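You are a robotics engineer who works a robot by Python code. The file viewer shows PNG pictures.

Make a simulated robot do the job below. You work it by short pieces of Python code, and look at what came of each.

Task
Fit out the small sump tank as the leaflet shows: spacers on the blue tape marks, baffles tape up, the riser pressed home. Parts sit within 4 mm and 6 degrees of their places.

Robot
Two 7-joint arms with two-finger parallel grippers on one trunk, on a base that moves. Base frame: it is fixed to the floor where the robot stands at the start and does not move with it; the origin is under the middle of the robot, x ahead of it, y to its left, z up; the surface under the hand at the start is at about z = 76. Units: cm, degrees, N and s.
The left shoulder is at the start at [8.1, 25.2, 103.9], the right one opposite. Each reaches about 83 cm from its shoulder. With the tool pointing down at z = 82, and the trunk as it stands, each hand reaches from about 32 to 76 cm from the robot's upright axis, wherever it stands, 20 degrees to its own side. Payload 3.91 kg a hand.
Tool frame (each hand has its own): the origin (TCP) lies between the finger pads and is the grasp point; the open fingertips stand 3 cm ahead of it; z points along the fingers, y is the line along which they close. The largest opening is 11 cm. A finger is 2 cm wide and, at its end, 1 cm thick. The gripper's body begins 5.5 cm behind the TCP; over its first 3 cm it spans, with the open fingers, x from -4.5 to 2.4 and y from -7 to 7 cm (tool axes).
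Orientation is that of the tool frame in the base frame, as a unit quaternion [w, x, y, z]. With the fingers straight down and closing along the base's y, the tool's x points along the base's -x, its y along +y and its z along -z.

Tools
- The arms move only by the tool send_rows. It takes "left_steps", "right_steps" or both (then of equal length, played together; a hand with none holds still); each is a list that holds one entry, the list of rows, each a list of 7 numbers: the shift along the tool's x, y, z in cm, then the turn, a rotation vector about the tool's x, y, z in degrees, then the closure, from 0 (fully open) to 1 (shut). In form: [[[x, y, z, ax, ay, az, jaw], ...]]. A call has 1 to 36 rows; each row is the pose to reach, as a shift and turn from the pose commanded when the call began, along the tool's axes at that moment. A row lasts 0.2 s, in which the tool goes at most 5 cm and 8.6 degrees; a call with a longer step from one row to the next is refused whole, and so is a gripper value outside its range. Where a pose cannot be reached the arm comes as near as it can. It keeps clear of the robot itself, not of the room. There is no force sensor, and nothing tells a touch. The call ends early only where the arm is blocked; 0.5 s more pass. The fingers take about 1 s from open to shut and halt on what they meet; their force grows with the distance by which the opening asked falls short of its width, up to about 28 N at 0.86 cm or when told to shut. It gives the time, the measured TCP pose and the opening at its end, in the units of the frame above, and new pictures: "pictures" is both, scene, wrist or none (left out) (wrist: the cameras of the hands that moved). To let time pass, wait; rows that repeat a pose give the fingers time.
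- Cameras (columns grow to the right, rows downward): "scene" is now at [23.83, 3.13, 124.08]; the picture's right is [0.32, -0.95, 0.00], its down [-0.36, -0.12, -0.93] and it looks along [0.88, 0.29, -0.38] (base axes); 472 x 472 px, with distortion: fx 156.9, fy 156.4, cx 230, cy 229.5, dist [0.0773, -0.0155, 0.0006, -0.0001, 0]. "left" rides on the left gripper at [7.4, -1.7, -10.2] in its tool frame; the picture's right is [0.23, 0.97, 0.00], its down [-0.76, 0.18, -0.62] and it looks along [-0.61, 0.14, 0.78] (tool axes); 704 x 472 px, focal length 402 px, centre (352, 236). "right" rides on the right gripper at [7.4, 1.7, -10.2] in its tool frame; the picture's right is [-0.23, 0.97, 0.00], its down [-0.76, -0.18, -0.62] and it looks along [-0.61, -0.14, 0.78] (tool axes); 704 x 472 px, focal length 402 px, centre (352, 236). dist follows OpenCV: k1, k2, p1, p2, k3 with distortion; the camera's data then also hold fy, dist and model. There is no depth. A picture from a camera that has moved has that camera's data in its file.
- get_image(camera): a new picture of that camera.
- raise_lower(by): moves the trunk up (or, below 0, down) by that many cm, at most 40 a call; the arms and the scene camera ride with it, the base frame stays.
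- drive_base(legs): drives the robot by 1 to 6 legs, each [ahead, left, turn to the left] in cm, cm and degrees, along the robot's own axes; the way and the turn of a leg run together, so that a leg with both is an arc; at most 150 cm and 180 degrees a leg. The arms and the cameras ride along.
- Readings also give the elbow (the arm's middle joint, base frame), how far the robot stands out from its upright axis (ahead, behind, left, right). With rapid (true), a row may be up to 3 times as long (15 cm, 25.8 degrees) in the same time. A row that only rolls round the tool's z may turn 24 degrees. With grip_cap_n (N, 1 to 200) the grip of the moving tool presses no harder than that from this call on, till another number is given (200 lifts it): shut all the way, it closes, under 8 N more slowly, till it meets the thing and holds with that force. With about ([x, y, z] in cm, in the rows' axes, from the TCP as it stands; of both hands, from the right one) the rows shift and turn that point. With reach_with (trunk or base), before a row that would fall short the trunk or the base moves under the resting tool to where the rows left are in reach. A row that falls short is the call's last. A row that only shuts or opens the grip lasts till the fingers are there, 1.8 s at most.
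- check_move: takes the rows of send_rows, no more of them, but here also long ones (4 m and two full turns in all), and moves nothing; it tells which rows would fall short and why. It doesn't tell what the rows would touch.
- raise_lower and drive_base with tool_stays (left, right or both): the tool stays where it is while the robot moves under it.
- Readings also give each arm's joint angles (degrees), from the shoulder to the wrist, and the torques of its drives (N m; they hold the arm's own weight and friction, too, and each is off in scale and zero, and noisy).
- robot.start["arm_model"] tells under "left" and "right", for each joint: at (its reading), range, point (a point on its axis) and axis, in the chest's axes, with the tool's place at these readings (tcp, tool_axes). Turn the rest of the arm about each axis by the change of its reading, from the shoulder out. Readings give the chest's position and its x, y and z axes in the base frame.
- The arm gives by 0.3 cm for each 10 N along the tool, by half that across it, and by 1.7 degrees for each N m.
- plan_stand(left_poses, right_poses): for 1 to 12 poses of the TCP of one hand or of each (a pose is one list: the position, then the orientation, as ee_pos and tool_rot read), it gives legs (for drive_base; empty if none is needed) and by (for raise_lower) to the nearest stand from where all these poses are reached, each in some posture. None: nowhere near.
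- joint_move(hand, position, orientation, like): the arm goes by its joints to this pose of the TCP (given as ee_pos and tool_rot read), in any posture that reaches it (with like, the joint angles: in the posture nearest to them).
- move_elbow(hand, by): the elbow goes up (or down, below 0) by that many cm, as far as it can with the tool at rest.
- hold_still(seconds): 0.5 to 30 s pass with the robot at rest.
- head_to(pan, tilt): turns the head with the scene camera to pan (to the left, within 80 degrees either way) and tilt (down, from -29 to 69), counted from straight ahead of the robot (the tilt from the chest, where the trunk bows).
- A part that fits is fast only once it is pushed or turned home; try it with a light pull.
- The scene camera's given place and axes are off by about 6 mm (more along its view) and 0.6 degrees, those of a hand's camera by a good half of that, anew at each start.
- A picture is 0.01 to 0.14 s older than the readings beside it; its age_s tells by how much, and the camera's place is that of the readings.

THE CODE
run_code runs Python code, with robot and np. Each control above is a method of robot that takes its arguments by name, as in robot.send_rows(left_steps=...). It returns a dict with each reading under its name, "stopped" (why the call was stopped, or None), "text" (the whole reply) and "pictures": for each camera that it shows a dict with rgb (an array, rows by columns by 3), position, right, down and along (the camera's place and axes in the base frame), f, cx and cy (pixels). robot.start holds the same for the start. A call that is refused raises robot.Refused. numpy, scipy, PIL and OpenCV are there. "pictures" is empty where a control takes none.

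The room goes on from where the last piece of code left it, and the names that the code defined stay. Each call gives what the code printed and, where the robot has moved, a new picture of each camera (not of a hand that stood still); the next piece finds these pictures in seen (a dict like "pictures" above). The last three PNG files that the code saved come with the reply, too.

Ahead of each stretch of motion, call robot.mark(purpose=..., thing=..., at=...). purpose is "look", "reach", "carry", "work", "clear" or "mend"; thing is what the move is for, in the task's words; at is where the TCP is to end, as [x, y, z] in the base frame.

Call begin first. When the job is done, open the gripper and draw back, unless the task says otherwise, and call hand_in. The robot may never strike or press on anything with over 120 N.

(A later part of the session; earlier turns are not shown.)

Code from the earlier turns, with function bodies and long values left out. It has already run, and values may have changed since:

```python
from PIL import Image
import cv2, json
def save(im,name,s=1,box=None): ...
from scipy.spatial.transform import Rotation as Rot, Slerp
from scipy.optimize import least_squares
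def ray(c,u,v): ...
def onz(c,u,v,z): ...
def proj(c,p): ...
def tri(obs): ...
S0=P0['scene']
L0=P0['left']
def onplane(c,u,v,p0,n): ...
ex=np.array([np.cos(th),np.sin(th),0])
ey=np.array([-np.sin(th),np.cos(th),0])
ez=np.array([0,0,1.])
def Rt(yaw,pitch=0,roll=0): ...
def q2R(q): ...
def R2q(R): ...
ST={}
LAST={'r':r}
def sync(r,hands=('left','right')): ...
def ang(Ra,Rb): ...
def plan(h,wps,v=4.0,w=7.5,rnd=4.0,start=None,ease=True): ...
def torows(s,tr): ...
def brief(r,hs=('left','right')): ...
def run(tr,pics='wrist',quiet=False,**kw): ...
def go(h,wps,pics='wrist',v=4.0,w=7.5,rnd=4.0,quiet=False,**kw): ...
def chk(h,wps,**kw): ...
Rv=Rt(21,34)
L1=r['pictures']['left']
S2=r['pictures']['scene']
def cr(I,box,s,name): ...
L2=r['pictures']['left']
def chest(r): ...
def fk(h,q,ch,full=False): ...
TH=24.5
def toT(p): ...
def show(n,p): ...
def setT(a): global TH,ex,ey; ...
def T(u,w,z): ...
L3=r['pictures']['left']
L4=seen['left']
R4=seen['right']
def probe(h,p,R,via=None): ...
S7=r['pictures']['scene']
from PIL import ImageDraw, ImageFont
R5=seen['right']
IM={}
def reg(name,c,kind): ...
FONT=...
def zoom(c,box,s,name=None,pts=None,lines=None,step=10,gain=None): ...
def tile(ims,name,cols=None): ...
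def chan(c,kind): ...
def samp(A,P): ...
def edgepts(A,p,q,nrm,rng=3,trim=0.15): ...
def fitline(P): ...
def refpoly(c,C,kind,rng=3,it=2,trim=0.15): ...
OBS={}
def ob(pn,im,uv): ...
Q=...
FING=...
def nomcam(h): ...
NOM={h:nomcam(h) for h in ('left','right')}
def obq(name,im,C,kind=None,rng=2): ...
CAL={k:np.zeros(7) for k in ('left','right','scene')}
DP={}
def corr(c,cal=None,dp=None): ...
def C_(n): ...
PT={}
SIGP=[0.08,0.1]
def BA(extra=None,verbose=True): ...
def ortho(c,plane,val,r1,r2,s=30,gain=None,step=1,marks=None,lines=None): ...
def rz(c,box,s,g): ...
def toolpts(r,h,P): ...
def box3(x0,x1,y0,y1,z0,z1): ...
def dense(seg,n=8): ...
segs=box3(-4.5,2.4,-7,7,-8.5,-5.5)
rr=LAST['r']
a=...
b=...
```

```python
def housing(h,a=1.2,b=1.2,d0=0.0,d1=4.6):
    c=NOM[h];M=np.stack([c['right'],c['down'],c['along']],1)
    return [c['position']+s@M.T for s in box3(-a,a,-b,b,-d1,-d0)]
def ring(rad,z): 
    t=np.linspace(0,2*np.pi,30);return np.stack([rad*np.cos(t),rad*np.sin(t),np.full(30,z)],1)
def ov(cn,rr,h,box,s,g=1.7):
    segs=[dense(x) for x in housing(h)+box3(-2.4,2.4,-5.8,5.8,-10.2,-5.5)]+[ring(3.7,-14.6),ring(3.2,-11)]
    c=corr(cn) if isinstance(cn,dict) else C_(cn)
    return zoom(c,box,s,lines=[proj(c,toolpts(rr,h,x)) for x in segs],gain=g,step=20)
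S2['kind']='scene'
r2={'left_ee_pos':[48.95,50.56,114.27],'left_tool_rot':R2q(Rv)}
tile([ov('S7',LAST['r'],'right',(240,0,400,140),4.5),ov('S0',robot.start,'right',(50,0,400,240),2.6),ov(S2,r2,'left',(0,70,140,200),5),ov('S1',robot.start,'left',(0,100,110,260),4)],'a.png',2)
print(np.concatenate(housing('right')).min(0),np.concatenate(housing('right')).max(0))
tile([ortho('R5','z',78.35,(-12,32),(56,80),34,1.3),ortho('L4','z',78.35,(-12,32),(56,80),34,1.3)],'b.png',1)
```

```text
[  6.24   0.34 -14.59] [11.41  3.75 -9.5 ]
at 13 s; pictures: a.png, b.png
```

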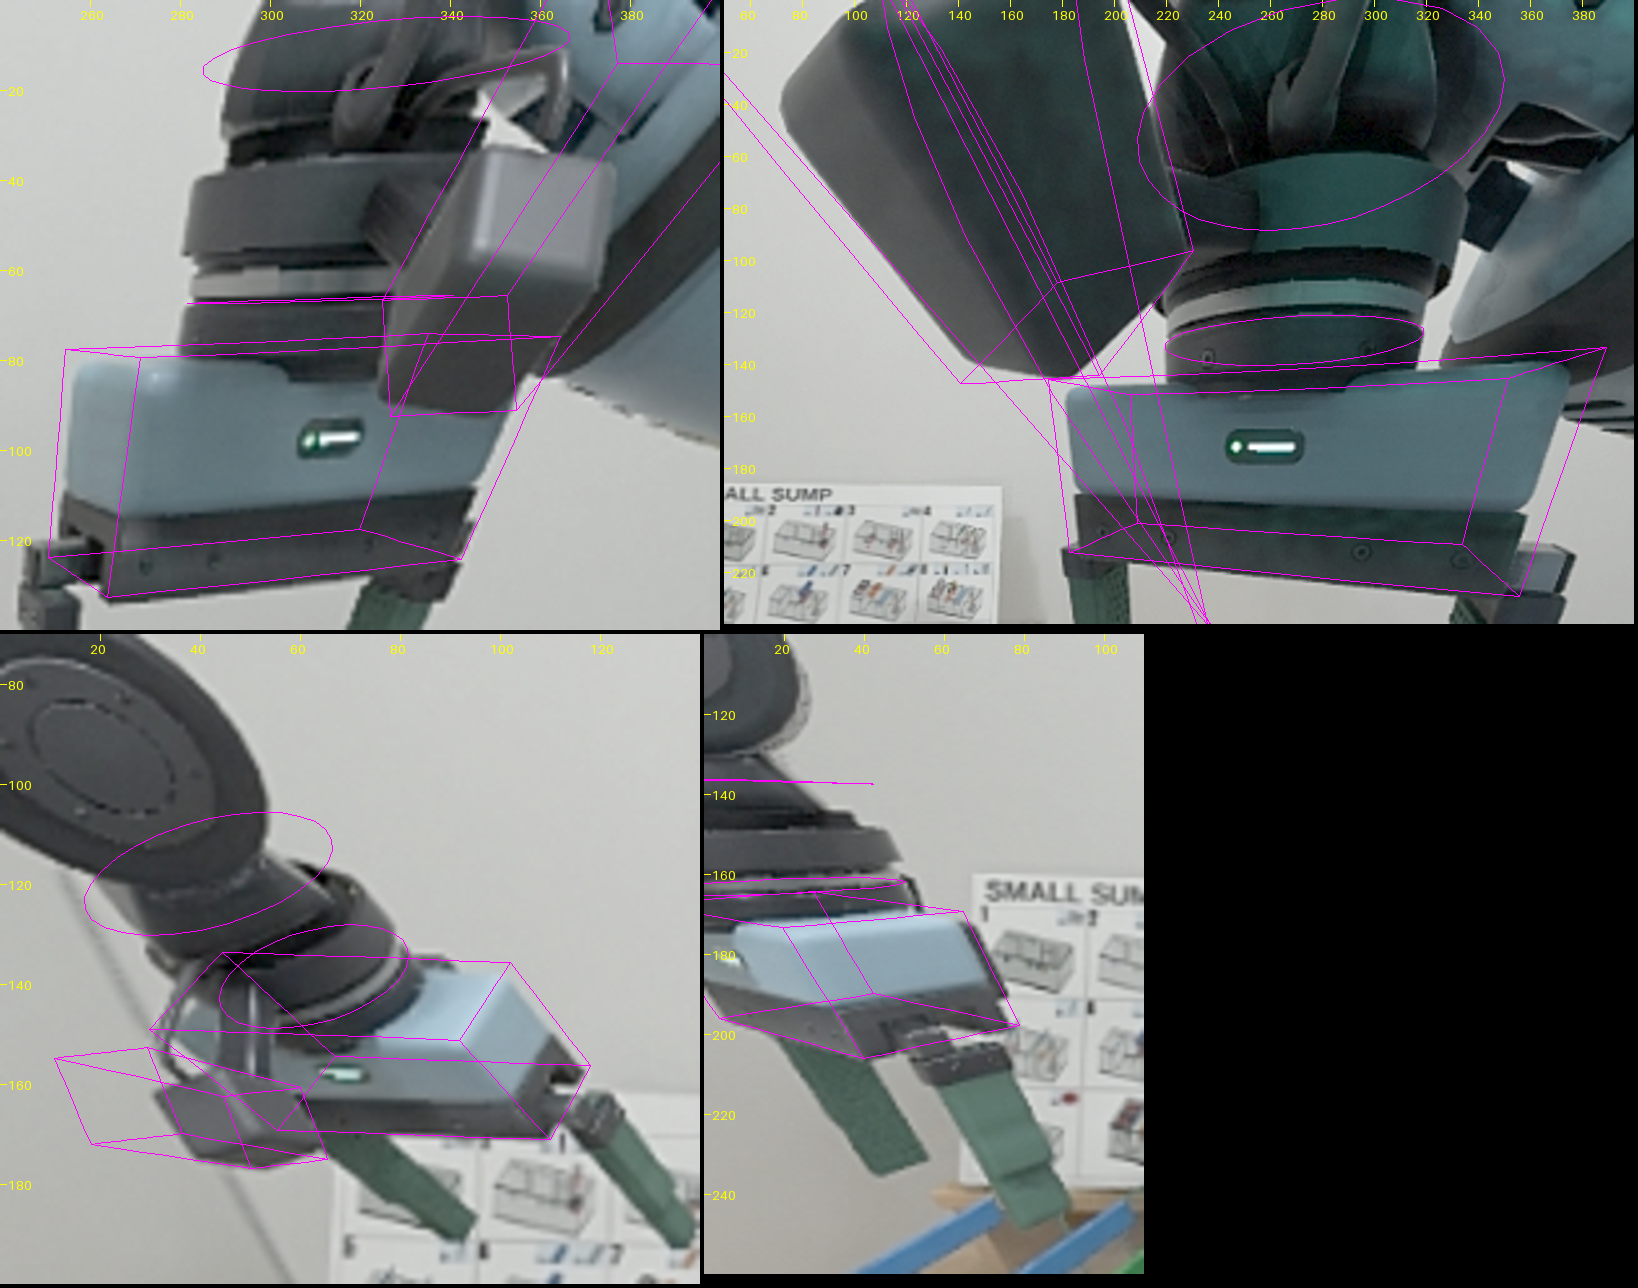

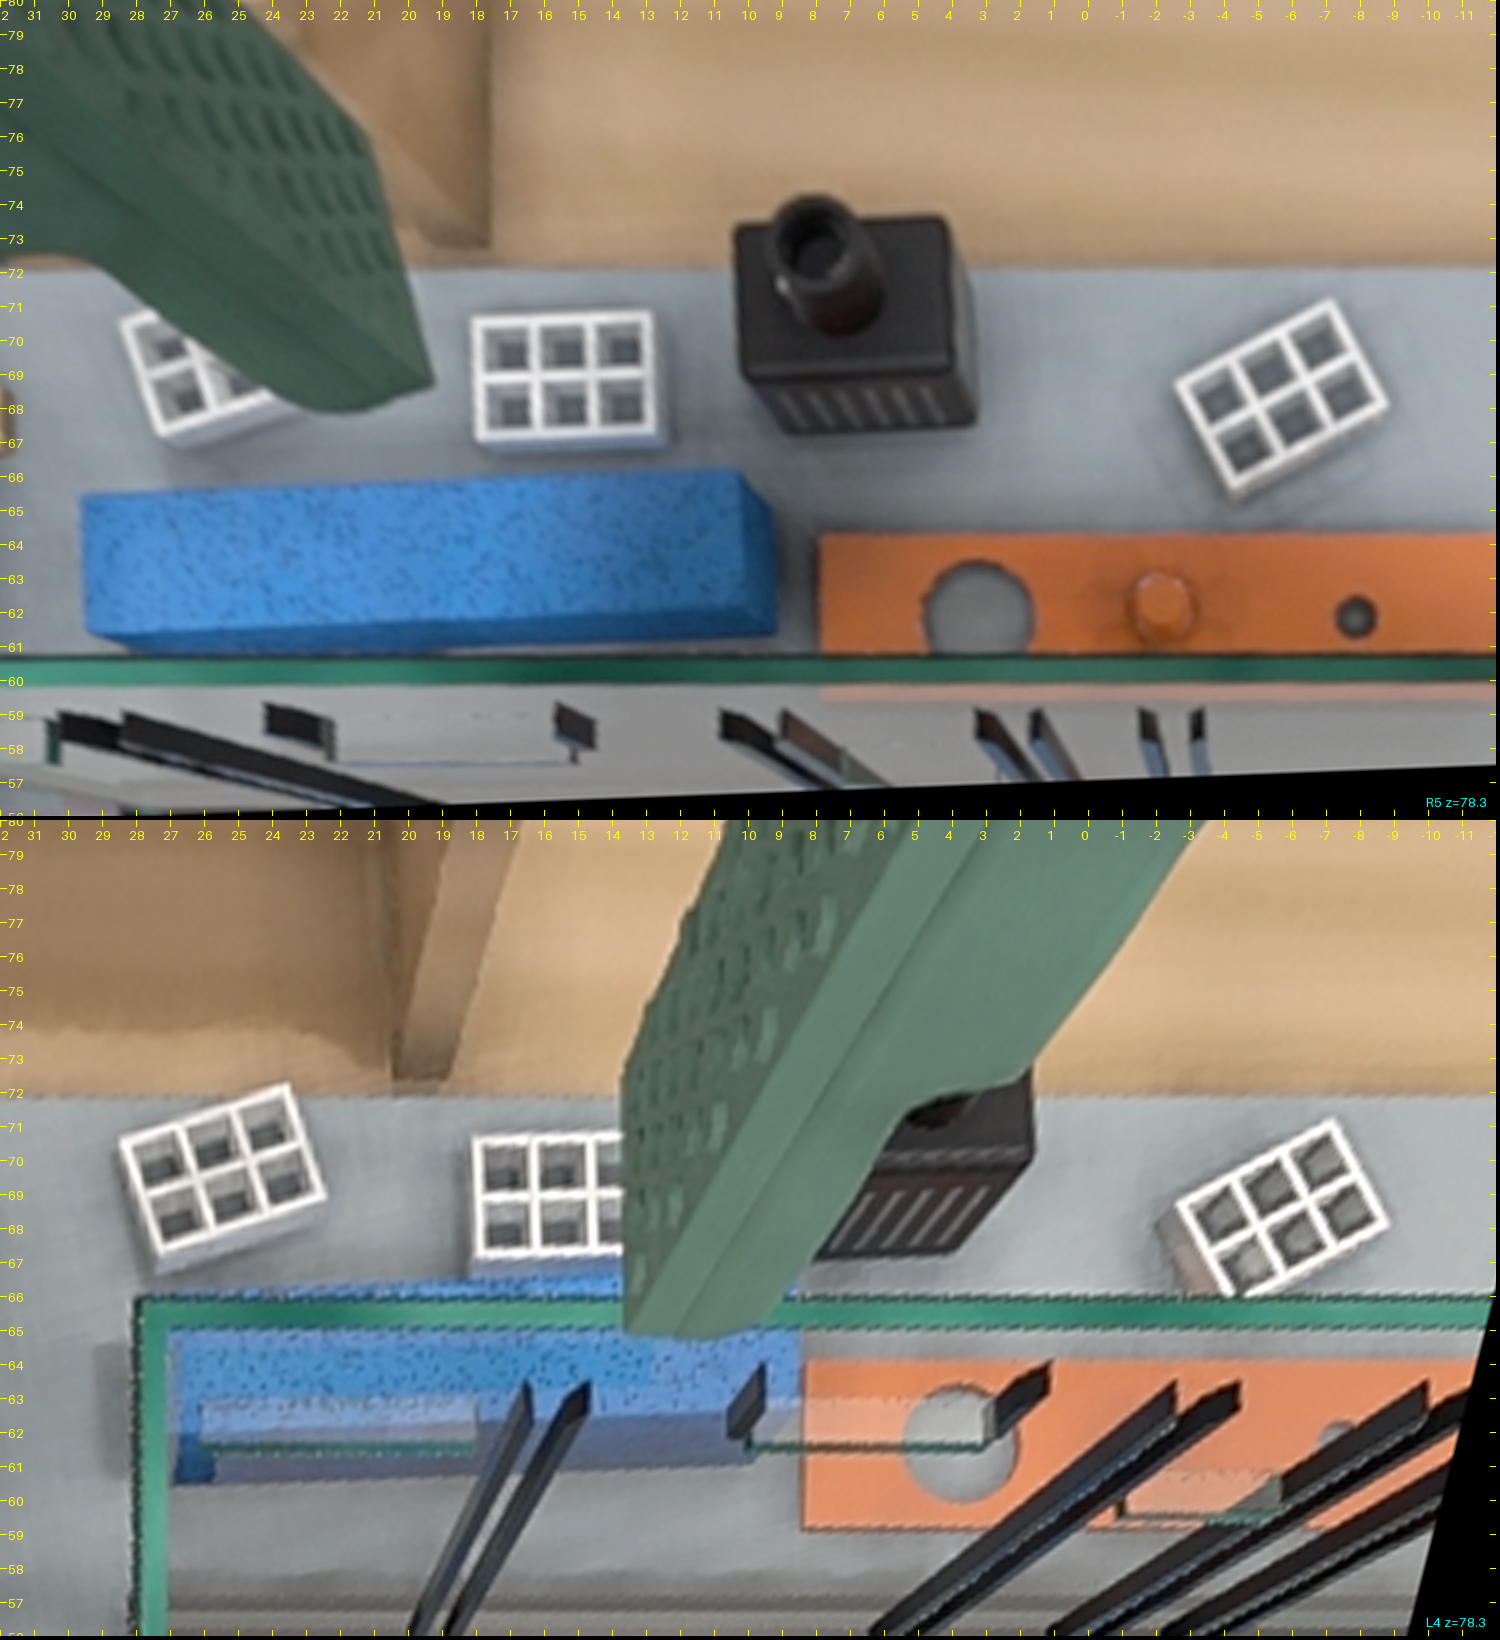

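```python
tile([zoom(L4,(190,170,300,260),5,gain=1.2),zoom(L3,(170,205,280,305),5,gain=1.2),zoom(S7,(170,190,245,262),7,gain=1.4),zoom(R5,(395,85,470,152),8,gain=2.2),zoom(L0,(145,210,230,285),7,gain=2.2),zoom(R4,(610,112,700,180),6,gain=2.2)],'a.png',3)
```

```text
at 13 s; pictures: a.png
```

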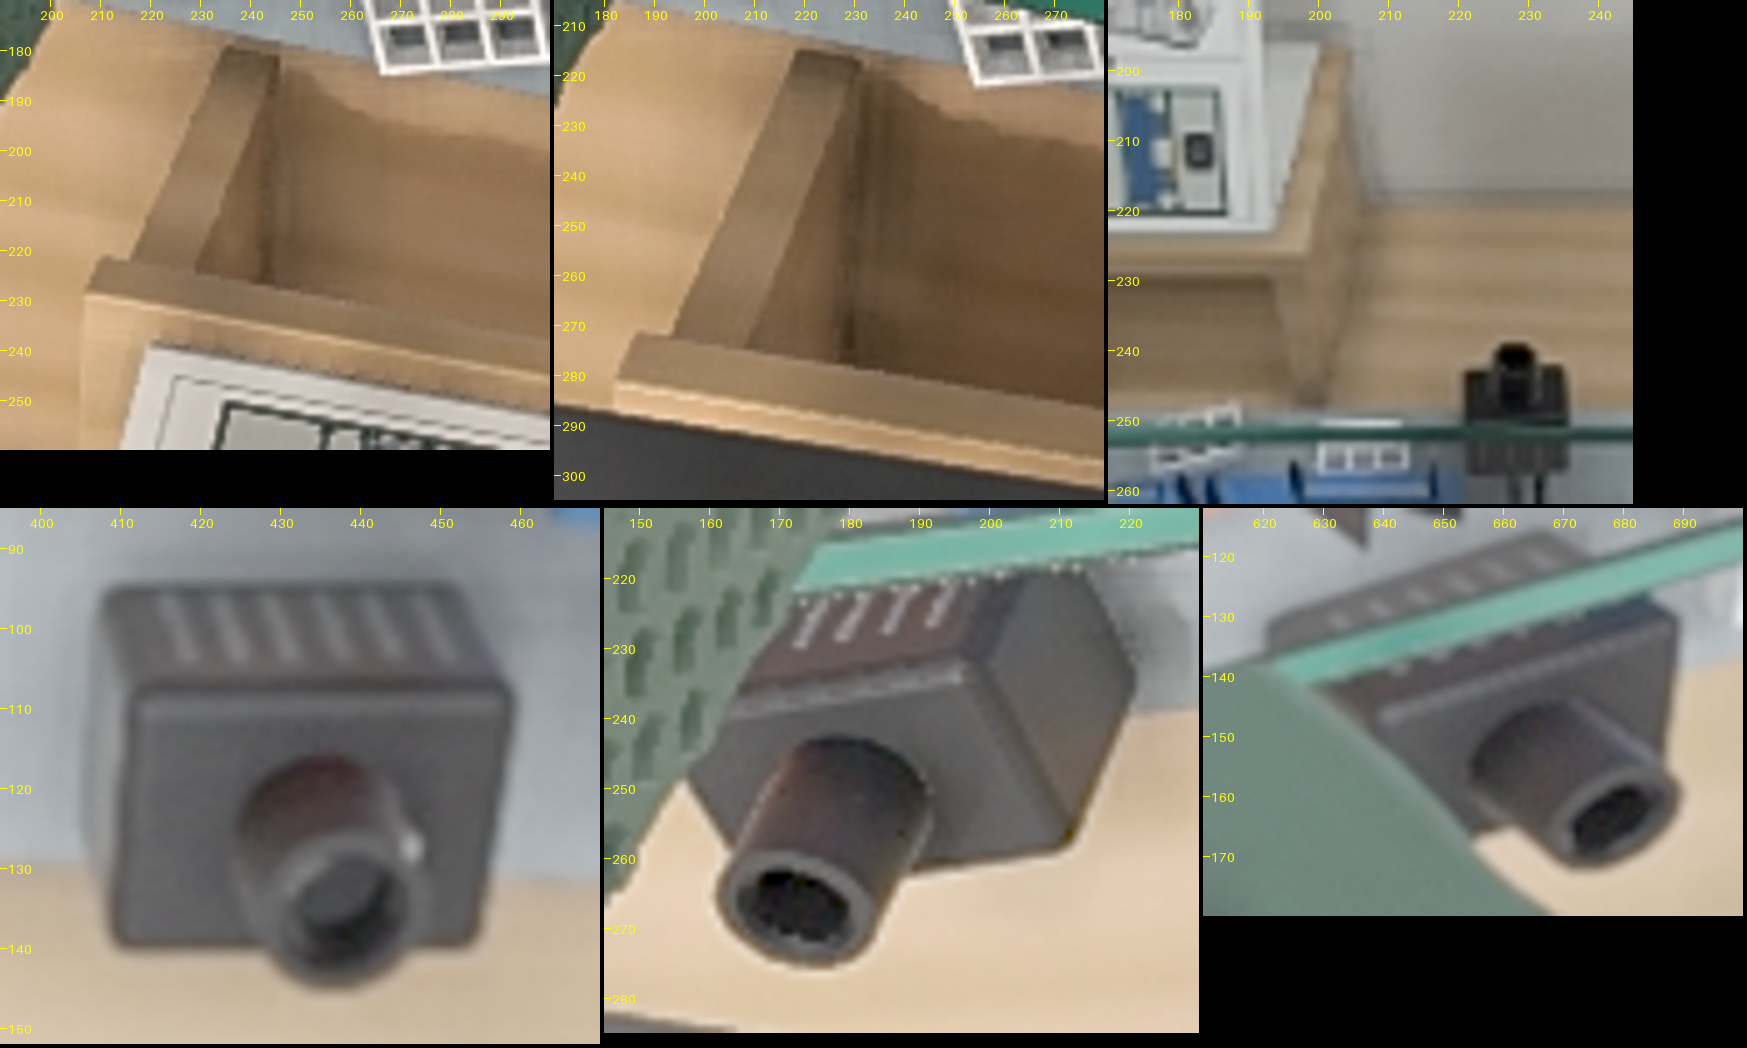

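```python
def TT(*o):
    p,e=tri([(C_(n),u,v) for n,u,v in o]);return toT(p),e
def TZ(n,u,v,z): return toT(onz(C_(n),u,v,z))
print('shelf top corner',TT(('L4',207,228.5),('L3',182.3,281),('S7',198.3,226.3)))
print('shelf low corner',TT(('L4',210,221.5),('L3',186,271.5),('S7',198.3,229.3)))
print('leg foot',TT(('L4',235,179),('L3',218.5,215),('S7',200.5,248)))
print('leaflet corner',TT(('L4',219.3,238.7),('S7',193.5,223)))
print('outlet',TT(('R5',436.3,134.7),('L0',172.3,266.7),('R4',677.7,163.5),('S7',228.1,241.2)))
print('pump top NL',TT(('R5',459.5,107),('L0',197,232),('R4',689.3,129.3)))
print('pump top FL',TT(('R5',455,140),('L0',212,258.3)))
print('pump bottom NL',TT(('R5',452.5,94.3),('R4',668,115.5),('S7',221.3,257.3)))
def boxT(c,sz,yaw,z0,z1):
    a=np.radians(yaw);M=np.array([[np.cos(a),-np.sin(a),0],[np.sin(a),np.cos(a),0],[0,0,1]])
    return [np.array([T(*(M@p+np.array([c[0],c[1],0]))) for p in dense(s,5)]) for s in box3(-sz[0]/2,sz[0]/2,-sz[1]/2,sz[1]/2,z0,z1)]
def circT(c,d,z): 
    return np.array([T(c[0]+d/2*np.cos(t),c[1]+d/2*np.sin(t),z) for t in np.linspace(0,2*np.pi,33)])
def over(n,segs,s=6,m=12,gain=1.8,maxw=560):
    c=C_(n) if isinstance(n,str) else n;L=[proj(c,x) for x in segs];A=np.concatenate(L)
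    H,W=c['rgb'].shape[:2]
    box=(max(0,A[:,0].min()-m),max(0,A[:,1].min()-m),min(W,A[:,0].max()+m),min(H,A[:,1].max()+m))
    s=min(s,maxw/(box[2]-box[0]))
    return zoom(c,box,s,lines=L,gain=gain,step=10 if s>3.5 else 20 if s>1.8 else 50)
pc=(69.72,6.25)
segs=boxT(pc,(4.4,6.0),2.5,77.2,82.2)+[circT(pc,2.5,84.95),circT(pc,1.6,84.95),circT(pc,2.5,82.2)]
tile([over(n,segs) for n in ('R5','L0','R4','L4','S7')],'a.png',3)
```

```text
shelf top corner (array([73.66, 17.75, 89.43]), [0.04, 0.01, 0.04])
shelf low corner (array([73.23, 17.83, 88.31]), [0.1, 0.03, 0.1])
leg foot (array([73.37, 18.5 , 76.6 ]), [0.07, 0.06, 0.12])
leaflet corner (array([74.3 , 19.57, 90.42]), [0.07, 0.07])
outlet (array([69.8 ,  6.28, 84.99]), [0.07, 0.05, 0.04, 0.06])
pump top NL (array([67.54,  9.15, 81.85]), [0.06, 0.11, 0.08])
pump top FL (array([71.72,  9.45, 81.96]), [0.0, 0.0])
pump bottom NL (array([67.45,  9.09, 77.58]), [0.05, 0.09, 0.09])
at 13 s; pictures: a.png
```

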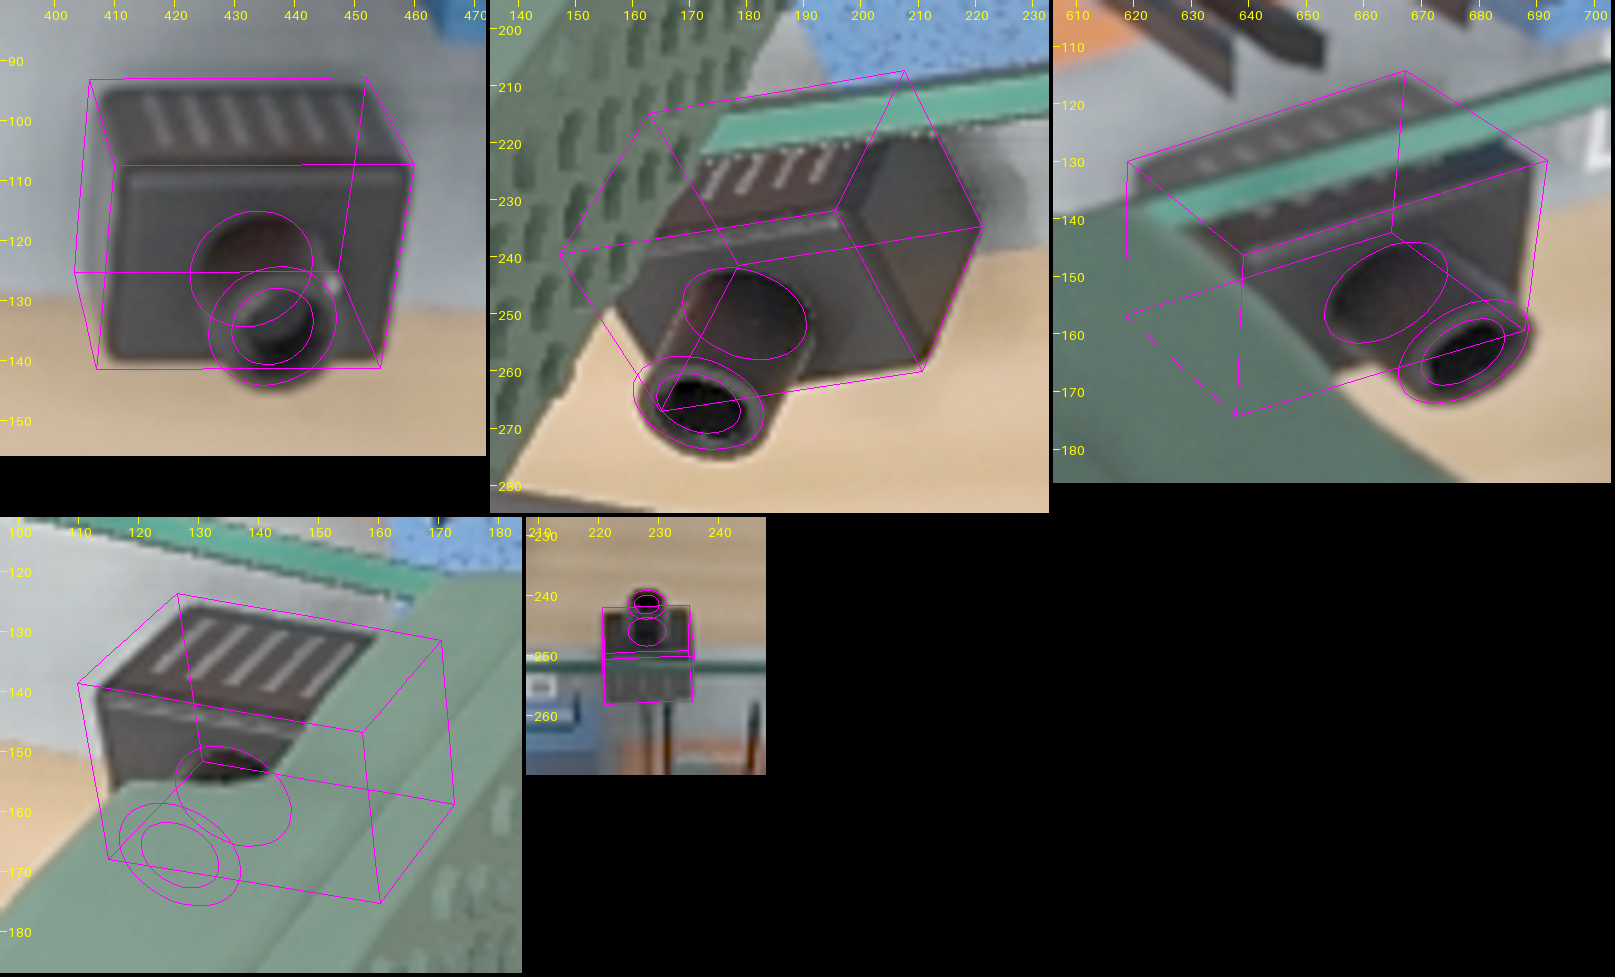

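```python
def RT(yaw,pitch=0,roll=0): return Rt(TH+yaw,pitch,roll)
def J(gap): return 1-gap/11.
def chk(h,wps,**kw):
    tr=plan(h,wps,**kw)
    if len(tr)>36: tr=[tr[int(round(i))] for i in np.linspace(0,len(tr)-1,37)[1:]]
    r=robot.check_move(**{h+'_steps':[torows(ST[h],tr)]}); print(h,len(tr),r['text'])
print(toT(ST['right']['p']),toT(ST['left']['p']))
Rg=RT(2.5-180)
pg=T(69.78,6.28,82.6)+Rg[:,0]*1.3
way=[(T(63,1,108),RT(-80),J(9.5)),(pg+ez*10-ex*1.0,Rg,J(8.5))]
chk('right',way+[(pg,Rg)])
chk('right',way+[(pg,Rg),(pg+ez*22-ex*6,Rg),(T(45.9,-6.35,105),RT(-90)),(T(45.9,-6.35,83),RT(-90))])
```

```text
[ 56.82  -3.73 120.06] [ 41.01  50.55 121.85]
right 29 right hand would fall short: row 25, 26, 27, 28, 29 (row 25: joint 7 at its end (1 is at the shoulder); short by 0.6 cm and 145.0 degrees; another posture of the arm reaches the last pose; with reach_with the robot looks for a place from which the rows are in reach)
right 36 right hand would fall short: row 18, 19, 20, 21, 22, 23, 24, 25 (row 18: joint 7 at its end (1 is at the shoulder); short by 0.6 cm and 144.0 degrees; another posture of the arm reaches the last pose; with reach_with the robot looks for a place from which the rows are in reach)
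at 13 s; pictures: scene
```

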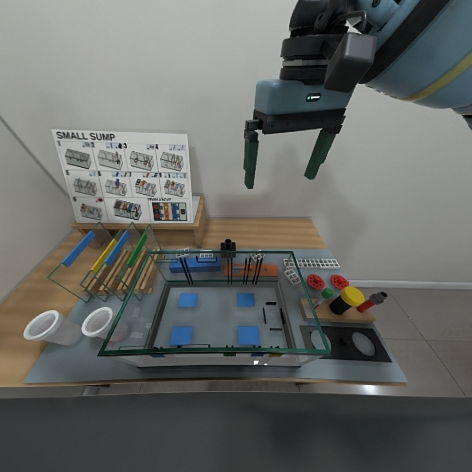

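```python
def torows(s,tr):
    out=[];prev=np.zeros(3)
    for p,R,j in tr:
        v=np.degrees(Rot.from_matrix(s['R'].T@R).as_rotvec());n=np.linalg.norm(v)
        if n>90:
            v2=v*(n-360)/n
            if np.linalg.norm(v2-prev)<np.linalg.norm(v-prev): v=v2
        prev=v
        out.append([*map(float,s['R'].T@(p-s['p'])),*map(float,v),float(np.clip(j,0,1))])
    return out
chk('right',way+[(pg,Rg)])
chk('right',way+[(pg,Rg),(pg+ez*22-ex*6,Rg),(T(45.9,-6.35,105),RT(-90)),(T(45.9,-6.35,83),RT(-90))])
Rg2=RT(2.5-180,3)
chk('right',way+[(pg,Rg2)])
```

```text
right 29 every row is in reach
right 36 every row is in reach
right 29 every row is in reach
at 13 s; pictures: scene
```

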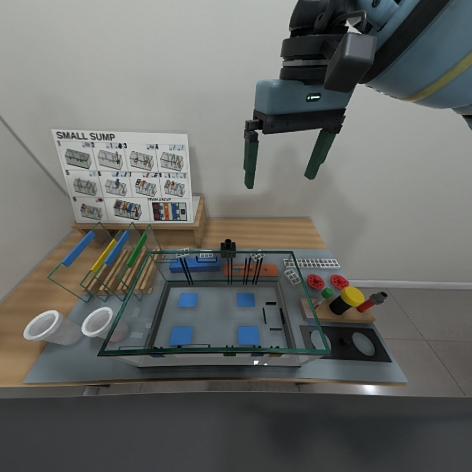

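```python
RIM=np.concatenate([np.linspace(T(*a,95.7),T(*b,95.7),60) for a,b in [((34.8,-12),(57.1,-12)),((57.1,-12),(57.1,28.1)),((57.1,28.1),(34.8,28.1)),((34.8,28.1),(34.8,-12))]])
def segd(P,a,b):
    t=np.clip((P-a)@(b-a)/((b-a)@(b-a)),0,1);return np.linalg.norm(P-(a+t[:,None]*(b-a)),axis=1)
def armclr(h,r=None):
    r=r or LAST['r'];p,R,pts=fk(h,r[h+'_joint angles'],chest(r),True)
    print(' arm: elbow',toT(pts[3]).round(0),'wrist',toT(pts[5]).round(0),'forearm axis to rim %.1f'%min(segd(RIM,pts[4],pts[5]).min(),segd(RIM,pts[3],pts[4]).min()),'TCP',toT(r[h+'_ee_pos']))
CNT={'left':10,'right':10,'scene':10}
def keep(r):
    out=[]
    for k,c in r['pictures'].items():
        n=k[0].upper()+str(CNT[k]);CNT[k]+=1;reg(n,c,k);c['r']={a:b for a,b in r.items() if a!='pictures'};out.append(n)
    print('pictures',out);return out
Rg=RT(2.5-180,3)
xh=RT(2.5-180)[:,0]
pg=T(69.78,6.28,82.6)+xh*1.35
robot.mark(purpose="reach", thing="pump", at=list(map(float,pg)))
r=go('right',[(T(63,1,108),RT(-80),J(9.7)),(pg+ez*9,Rg,J(8.5))],w=8.2,pics='both');n=keep(r);armclr('right')
pc=(69.78,6.28)
segs=boxT(pc,(4.3,5.9),2.5,77.3,82.1)+[circT(pc,2.5,85),circT(pc,1.6,85)]
zoom(IM[n[-1] if n[-1][0]=='R' else n[0]],(200,0,560,300),4,'a.png',lines=[proj(C_([x for x in n if x[0]=='R'][0]),s) for s in segs],gain=1.6,step=20)
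```

```text
right pos [63.64 31.96 91.48] err [-0.22 -0.01 -0.12] ang 0.22 gap 8.54 q [123.2, -6.5, -117.1, 43.7, -62.6, 78.3, 42.7] tq [21.2, 1.58, 5.31, -2.55, 0.0, 0.08, -0.09] elb [50.36, 5.63, 116.81]
t 19.1 stopped None chest [11.4, 10.27, 114.91]
pictures ['S10', 'R10']
 arm: elbow [ 49. -13. 117.] wrist [ 72.   6. 110.] forearm axis to rim 18.8 TCP [70.93  6.41 91.48]
at 19 s; pictures: scene, right, a.png
```

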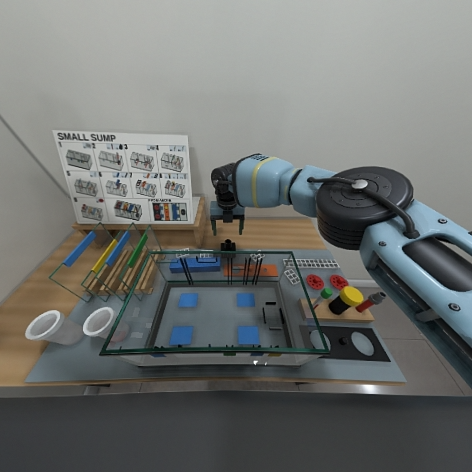

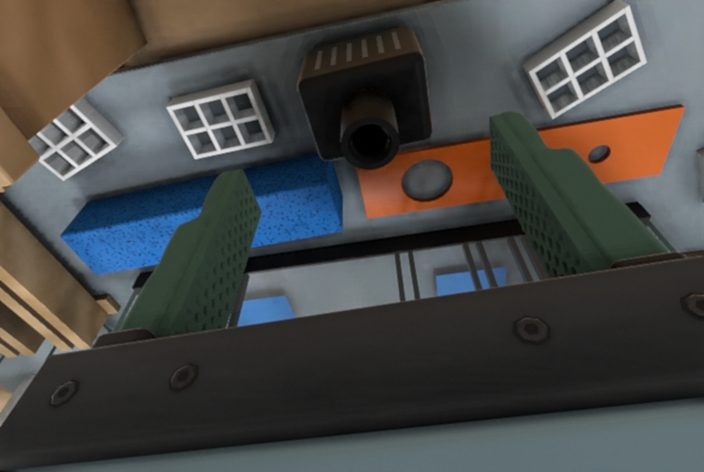

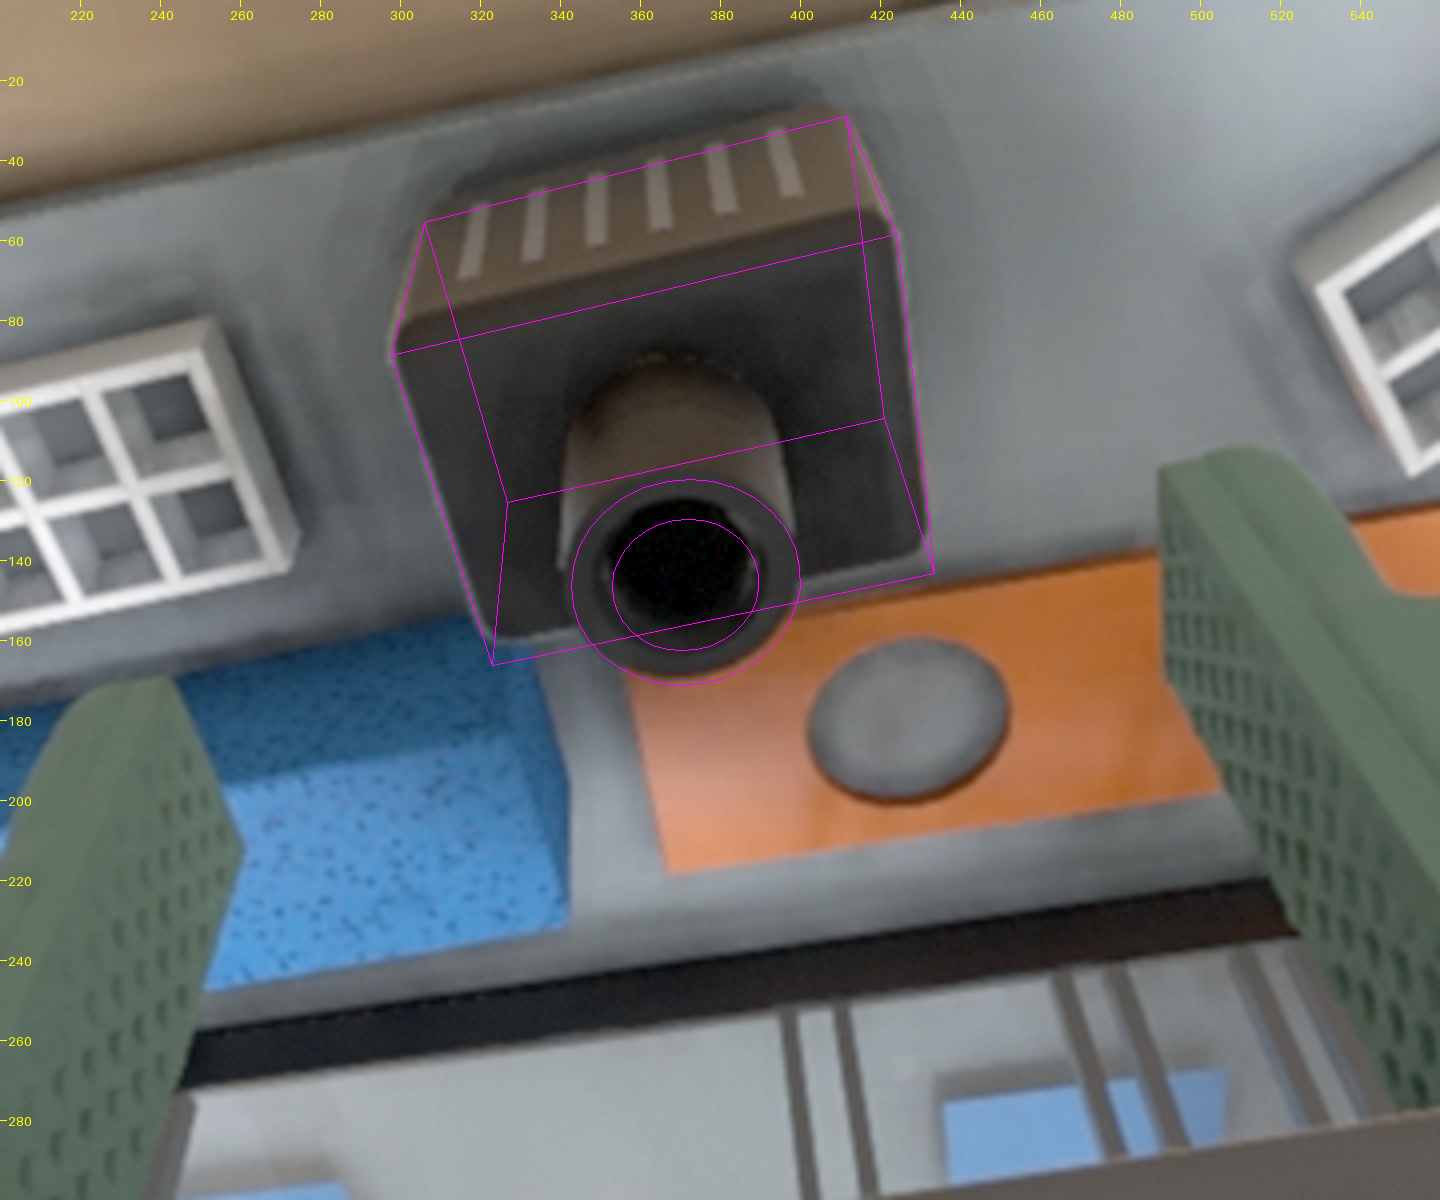

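```python
a=obq('sB','R10',[(272.5,142),(194,159),(167,107),(249.5,86.5)],'white')
b=obq('sC','R10',[(646,62),(553,119),(529,72),(630,7)],'white')
ob('or1','R10',(367,218.6));ob('pumptop','R10',(370,141.3));ob('pumptop','R5',(436.3,134.7));ob('pumptop','L0',(172.3,266.7));ob('pumptop','R4',(677.7,163.5))
tile([zoom(IM['R10'],(155,70,285,170),5,pts=a),zoom(IM['R10'],(515,0,704,190),4,pts=list(b)+[(685,106),(661,175)])],'a.png')
BA()
for p in PT: print(p,toT(PT[p]),end=' | ')
print()
c=IM['R10'];rr=c['r'];R=q2R(rr['right_tool_rot']);print(R.T@(c['position']-np.array(rr['right_ee_pos'])),ST['right']['R'].T@(c['position']-ST['right']['p']))
```

```text
cost 19.6 n 144
left [-0.12 -0.12  0.21  0.54  0.1   0.05] 0.0013
right [-0.36  0.04  0.86  0.01 -0.43 -0.12] -0.0007
scene [-0.06  0.06 -0.49  0.41  0.16 -0.  ] 0.0019
L0 10 rms 0.21 worst pumptop 0.4 [ 0.03  0.05 -0.    0.03  0.02  0.  ]
L3 4 rms 0.12 worst tFL0 0.2 [-0.01  0.    0.01  0.    0.01  0.  ]
L4 14 rms 0.23 worst tank2 0.6 [-0.03 -0.05 -0.02 -0.04  0.01  0.01]
R0 6 rms 0.16 worst tank3 0.3 [ 0.01 -0.04  0.02 -0.03  0.01 -0.01]
R10 10 rms 0.18 worst sB0 0.3 [ 0.01 -0.03  0.01  0.02 -0.   -0.  ]
R3 4 rms 0.12 worst grid1 0.2 [-0.   -0.01  0.02 -0.01 -0.02 -0.  ]
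R4 5 rms 0.11 worst grid2 0.1 [-0.02  0.01 -0.01  0.02  0.03  0.03]
R5 17 rms 0.38 worst sB0 1.0 [ 0.    0.05 -0.    0.04 -0.01 -0.  ]
S0 8 rms 0.10 worst tFL1 0.1 [-0.02 -0.01 -0.01 -0.02  0.03  0.01]
S1 8 rms 0.15 worst tFL0 0.2 [-0.01 -0.01 -0.01 -0.02  0.02 -0.01]
S5 8 rms 0.12 worst tFL3 0.2 [ 0.03  0.01  0.01  0.01 -0.04 -0.01]
S7 12 rms 0.25 worst tank3 0.6 [ 0.01  0.02 -0.01  0.02 -0.03 -0.  ]
left [ 0.17 -1.26  0.06  1.2   0.2  -0.89 -0.97  1.39]
right [-0.42 -1.2   1.06  0.54 -0.77 -1.56 -0.54  2.  ]
tFL0 [48.61 16.33 77.49] | tFL1 [48.6  22.16 77.46] | tFL2 [52.86 22.15 77.38] | tFL3 [52.83 16.31 77.46] | tFR0 [48.6  -2.74 77.58] | tFR1 [48.61  3.07 77.53] | tFR2 [52.86  3.07 77.49] | tFR3 [52.81 -2.74 77.55] | grid0 [ 63.34 -36.31  77.58] | grid1 [ 63.07 -15.8   77.63] | grid2 [ 66.73 -15.79  77.77] | grid3 [ 66.99 -36.21  77.73] | sC0 [68.16 -9.   78.  ] | sC2 [68.83 -2.69 77.99] | sC3 [71.33 -7.3  78.04] | sB1 [67.11 17.97 77.91] | sB2 [70.75 18.05 78.  ] | sA1 [67.18 27.26 78.15] | sA2 [70.72 28.52 77.9 ] | or2 [64.46  8.01 77.45] | pumptop [69.9   6.27 84.72] | tank3 [ 57.13 -12.05  95.33] | tank2 [56.92 28.17 95.58] | tank0 [ 34.8  -11.97  95.78] | sC1 [65.65 -4.4  77.95] | sB0 [67.33 12.65 77.94] | sB3 [70.97 12.78 78.06] | or1 [59.53  7.93 77.1 ] | 
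[  7.48   1.7  -10.27] [  7.27   1.63 -10.14]
at 19 s; pictures: a.png
```

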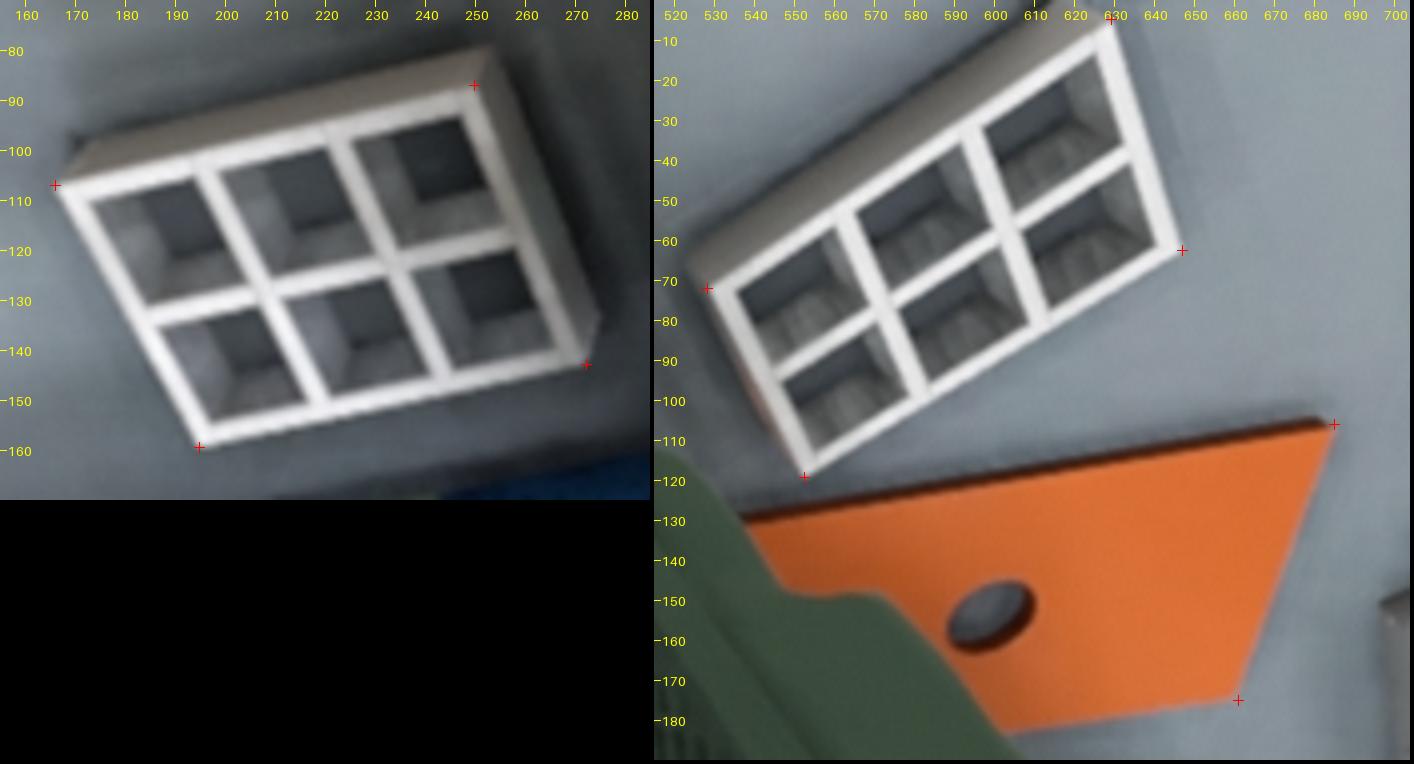

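```python
def extra(X):
    res=[]
    for grp in (['tF','tN'],['sA','sB','sC','sD','grid'],['or'],['tank']):
        z=[X[p][2] for p in X if any(p.startswith(g) for g in grp)]
        res+=list((np.array(z)-np.mean(z))/0.02)
    return np.array(res)
BA(extra,verbose=False)
print({k:CAL[k] for k in CAL})
for p in ['tFL0','tFL2','tFR0','tFR2','grid0','sB0','sB2','or1','pumptop','tank0','tank2','tank3']: print(p,toT(PT[p]),end=' | ')
print()
def truepose(c):
    """TCP pose implied by a hand camera's given pose"""
    h=c['kind'];N=NOM[h];Mn=np.stack([N['right'],N['down'],N['along']],1);M=np.stack([c['right'],c['down'],c['along']],1)
    R=Rot.from_matrix(M@np.linalg.inv(Mn)).as_matrix();return np.array(c['position'])-R@N['position'],R
pt=toT(PT['pumptop'])
p,R=truepose(IM['R10']);err=p-ST['right']['p'];print('err',toT(err))
pg=T(pt[0],pt[1],pt[2]-2.4)+xh*1.3-err*0.7
r=go('right',[(pg,Rg,J(8.3))],v=2.5,pics=None,quiet=True)
if not r['bad']:
    r=go('right',[(None,None,1.0)],pics='both');n=keep(r);armclr('right')
```

```text
{'left': array([-0.12, -0.12,  0.22,  0.52,  0.1 ,  0.08,  0.  ]), 'right': array([-0.35,  0.03,  0.86, -0.04, -0.46, -0.13, -0.  ]), 'scene': array([ 0.01,  0.08, -0.45,  0.43,  0.11,  0.08,  0.  ])}
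tFL0 [48.61 16.34 77.49] | tFL2 [52.83 22.17 77.49] | tFR0 [48.61 -2.76 77.49] | tFR2 [52.85  3.07 77.49] | grid0 [ 63.19 -36.21  77.94] | sB0 [67.33 12.63 77.94] | sB2 [70.75 18.06 77.95] | or1 [59.53  7.92 77.13] | pumptop [69.91  6.26 84.71] | tank0 [ 34.84 -12.07  95.47] | tank2 [56.98 28.17 95.47] | tank3 [ 57.06 -12.05  95.46] | 
err [-0.1   0.11 -0.14]
right pos [63.82 32.01 82.38] err [-0.21  0.08 -0.02] ang 0.07 gap 6.18 q [112.3, -10.4, -119.3, 33.7, -65.8, 73.4, 38.5] tq [21.46, 1.05, 4.32, -2.09, -0.03, 0.03, -0.07] elb [48.87, 7.44, 110.16]
t 22.2 stopped None chest [11.4, 10.27, 114.91]
pictures ['S11', 'R11']
 arm: elbow [ 48. -11. 110.] wrist [ 72.   6. 101.] forearm axis to rim 11.4 TCP [71.11  6.39 82.38]
at 22 s; pictures: scene, right
```

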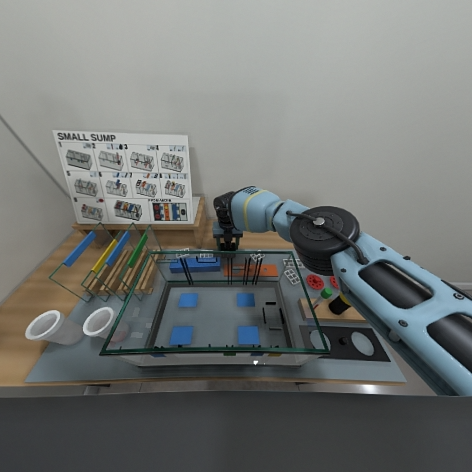

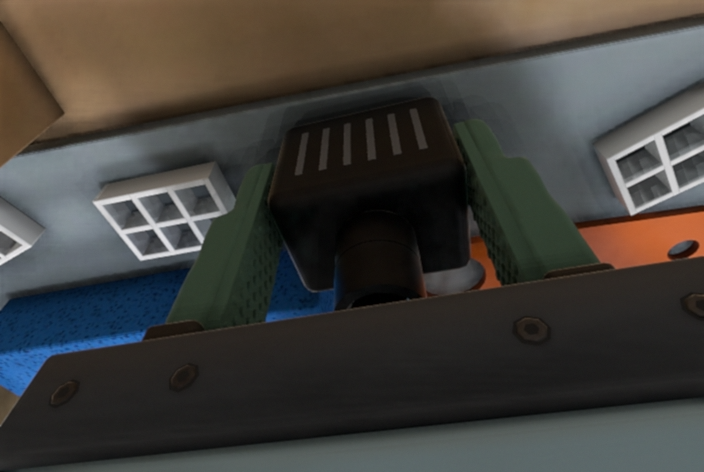

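```python
p,R=truepose(IM['R11']);print(toT(p),ang(R,Rg),toT(p-ST['right']['p']))
pc=(69.91,6.3)
segs=boxT(pc,(4.4,6.1),2.5,76.8,81.8)+[circT(pc,2.6,84.7),circT(pc,2.6,81.8)]
tile([over('R11',segs,4,30,2.0,900),over('R10',segs,4,30,2.0,700)],'a.png')
```

```text
[71.16  6.44 82.2 ] 0.17328283529373606 [-0.12  0.2  -0.2 ]
at 22 s; pictures: a.png
```

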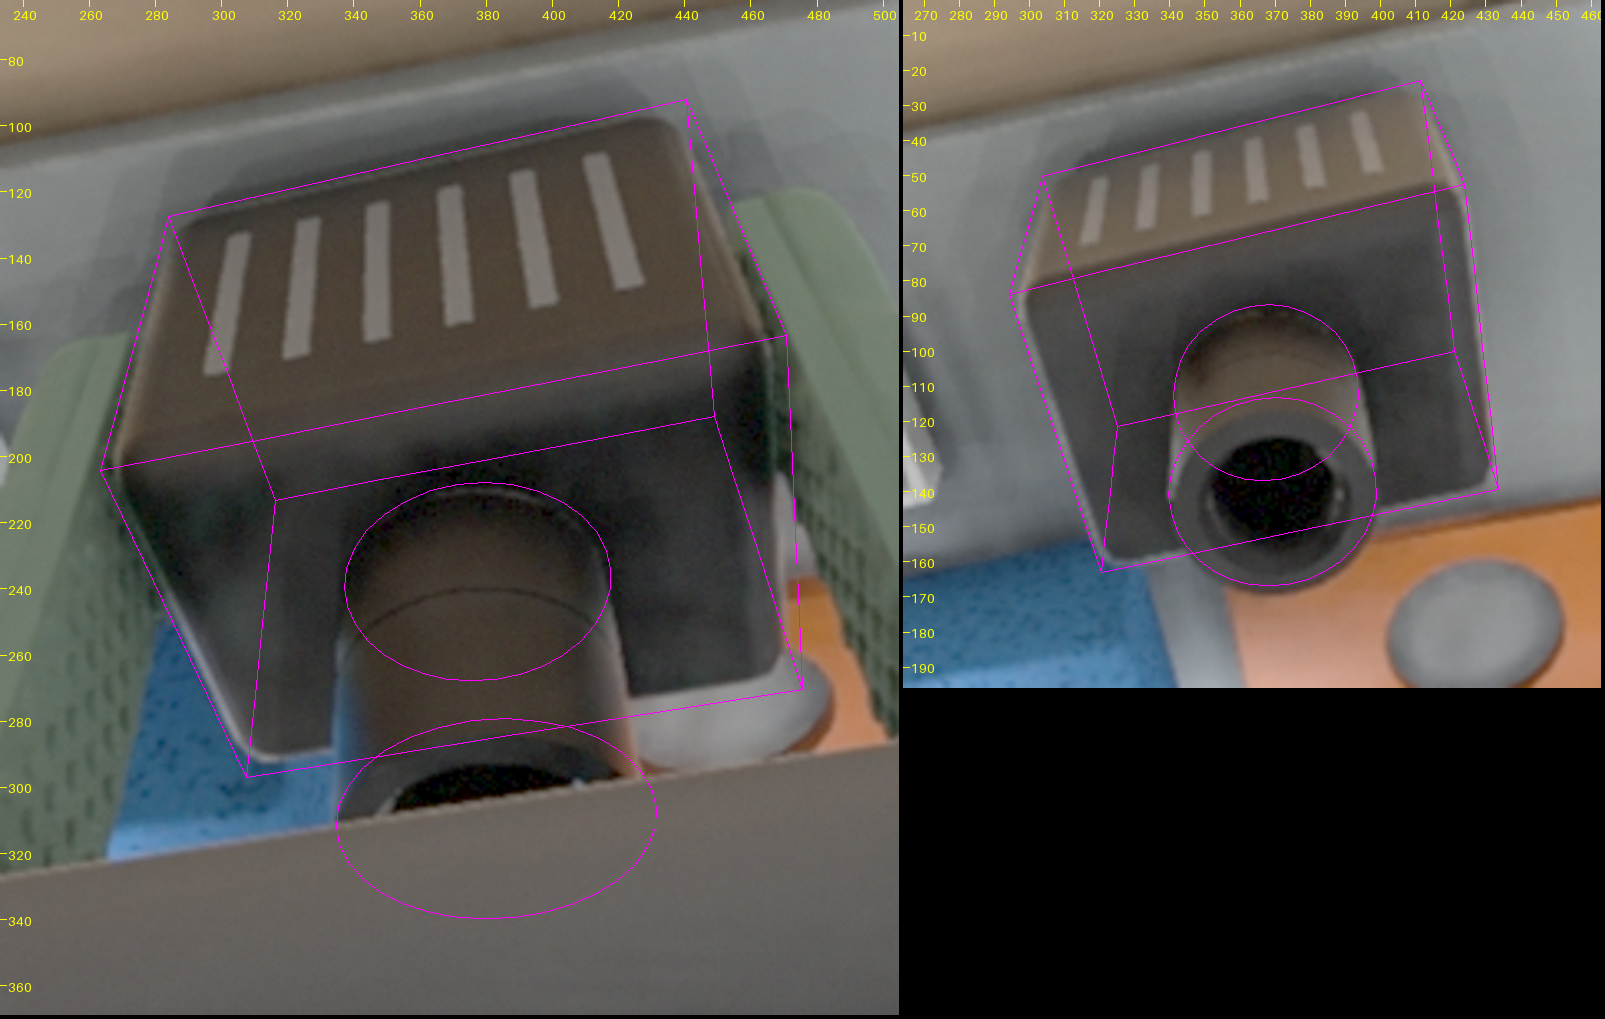

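```python
def RZ(yaw): return Rot.from_euler('z',TH+yaw,degrees=True).as_matrix()
HELD={}
def hold(h,im,op,oR):
    p,R=truepose(IM[im]);HELD[h]=(R.T@(op-p),R.T@oR);print('in hand',HELD[h][0])
def target(h,op,oR):
    hp,hR=HELD[h];R=oR@hR.T;return op-R@hp,R
def heldnow(h,im):
    p,R=truepose(IM[im]);hp,hR=HELD[h];return p+R@hp,R@hR
hold('right','R11',T(69.91,6.3,76.8),RZ(2.5))
ps,Rs=target('right',T(45.92,-7.65,77.45),RZ(90))
print(toT(ps))
robot.mark(purpose="carry", thing="pump", at=list(map(float,ps)))
p0=ST['right']['p']
r=go('right',[(p0+ez*22.5-ex*2,None),(ps+ez*22.5+ey*1.0,Rs),(ps+ez*13+ey*0.3,Rs,None,2.5)],rnd=3,pics='both');n=keep(r);armclr('right')
```

```text
in hand [-0.99  0.08  5.45]
[45.83 -6.39 82.85]
right pos [44.9  11.12 95.84] err [ 0.02 -0.01 -0.01] ang 0.43 gap 6.18 q [138.5, 31.6, -110.2, 129.4, -80.4, 74.6, 3.0] tq [14.86, 0.9, 7.62, -1.07, -0.03, 0.11, 0.0] elb [54.27, -16.18, 124.17]
t 27.1 stopped None chest [11.46, 10.39, 114.7]
pictures ['S12', 'R12']
 arm: elbow [ 45. -35. 124.] wrist [ 46.  -5. 115.] forearm axis to rim 20.4 TCP [45.85 -6.11 95.84]
at 27 s; pictures: scene, right
```

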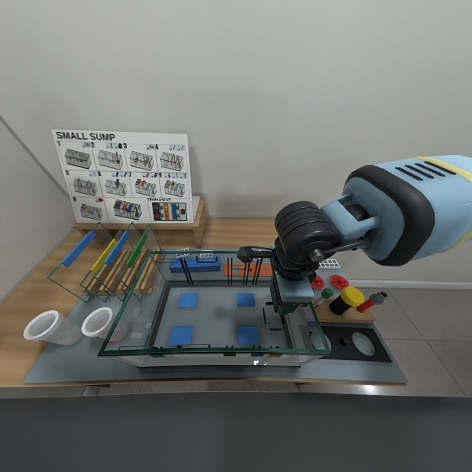

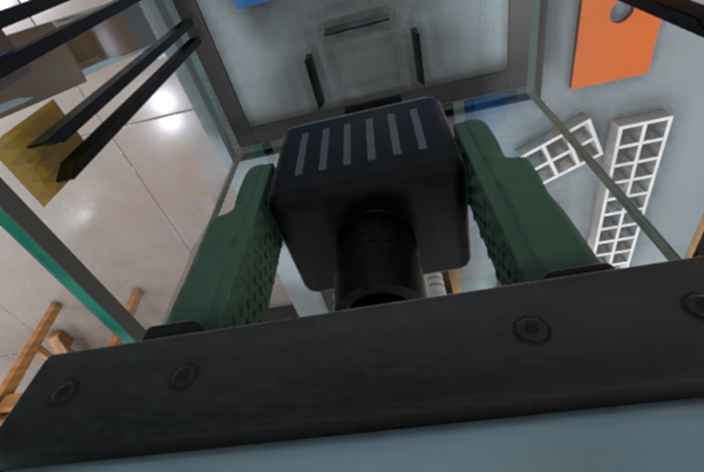

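```python
rr=IM['S12']['r'];c=C_('S12')
segs=[dense(x) for x in box3(-4.5,2.4,-5.8,5.8,-10.2,-5.5)+housing('right',d1=2.4)]
a=zoom(c,(230,190,345,325),6,lines=[proj(c,toolpts(rr,'right',x)) for x in segs],gain=1.9)
b=ortho('R12','z',77.45,(-14,0),(38,54),50,1.6)
tile([a,b],'a.png')
zoom(IM['R12'],(290,0,450,120),7,'b.png',gain=1.7)
```

```text
at 27 s; pictures: a.png, b.png
```

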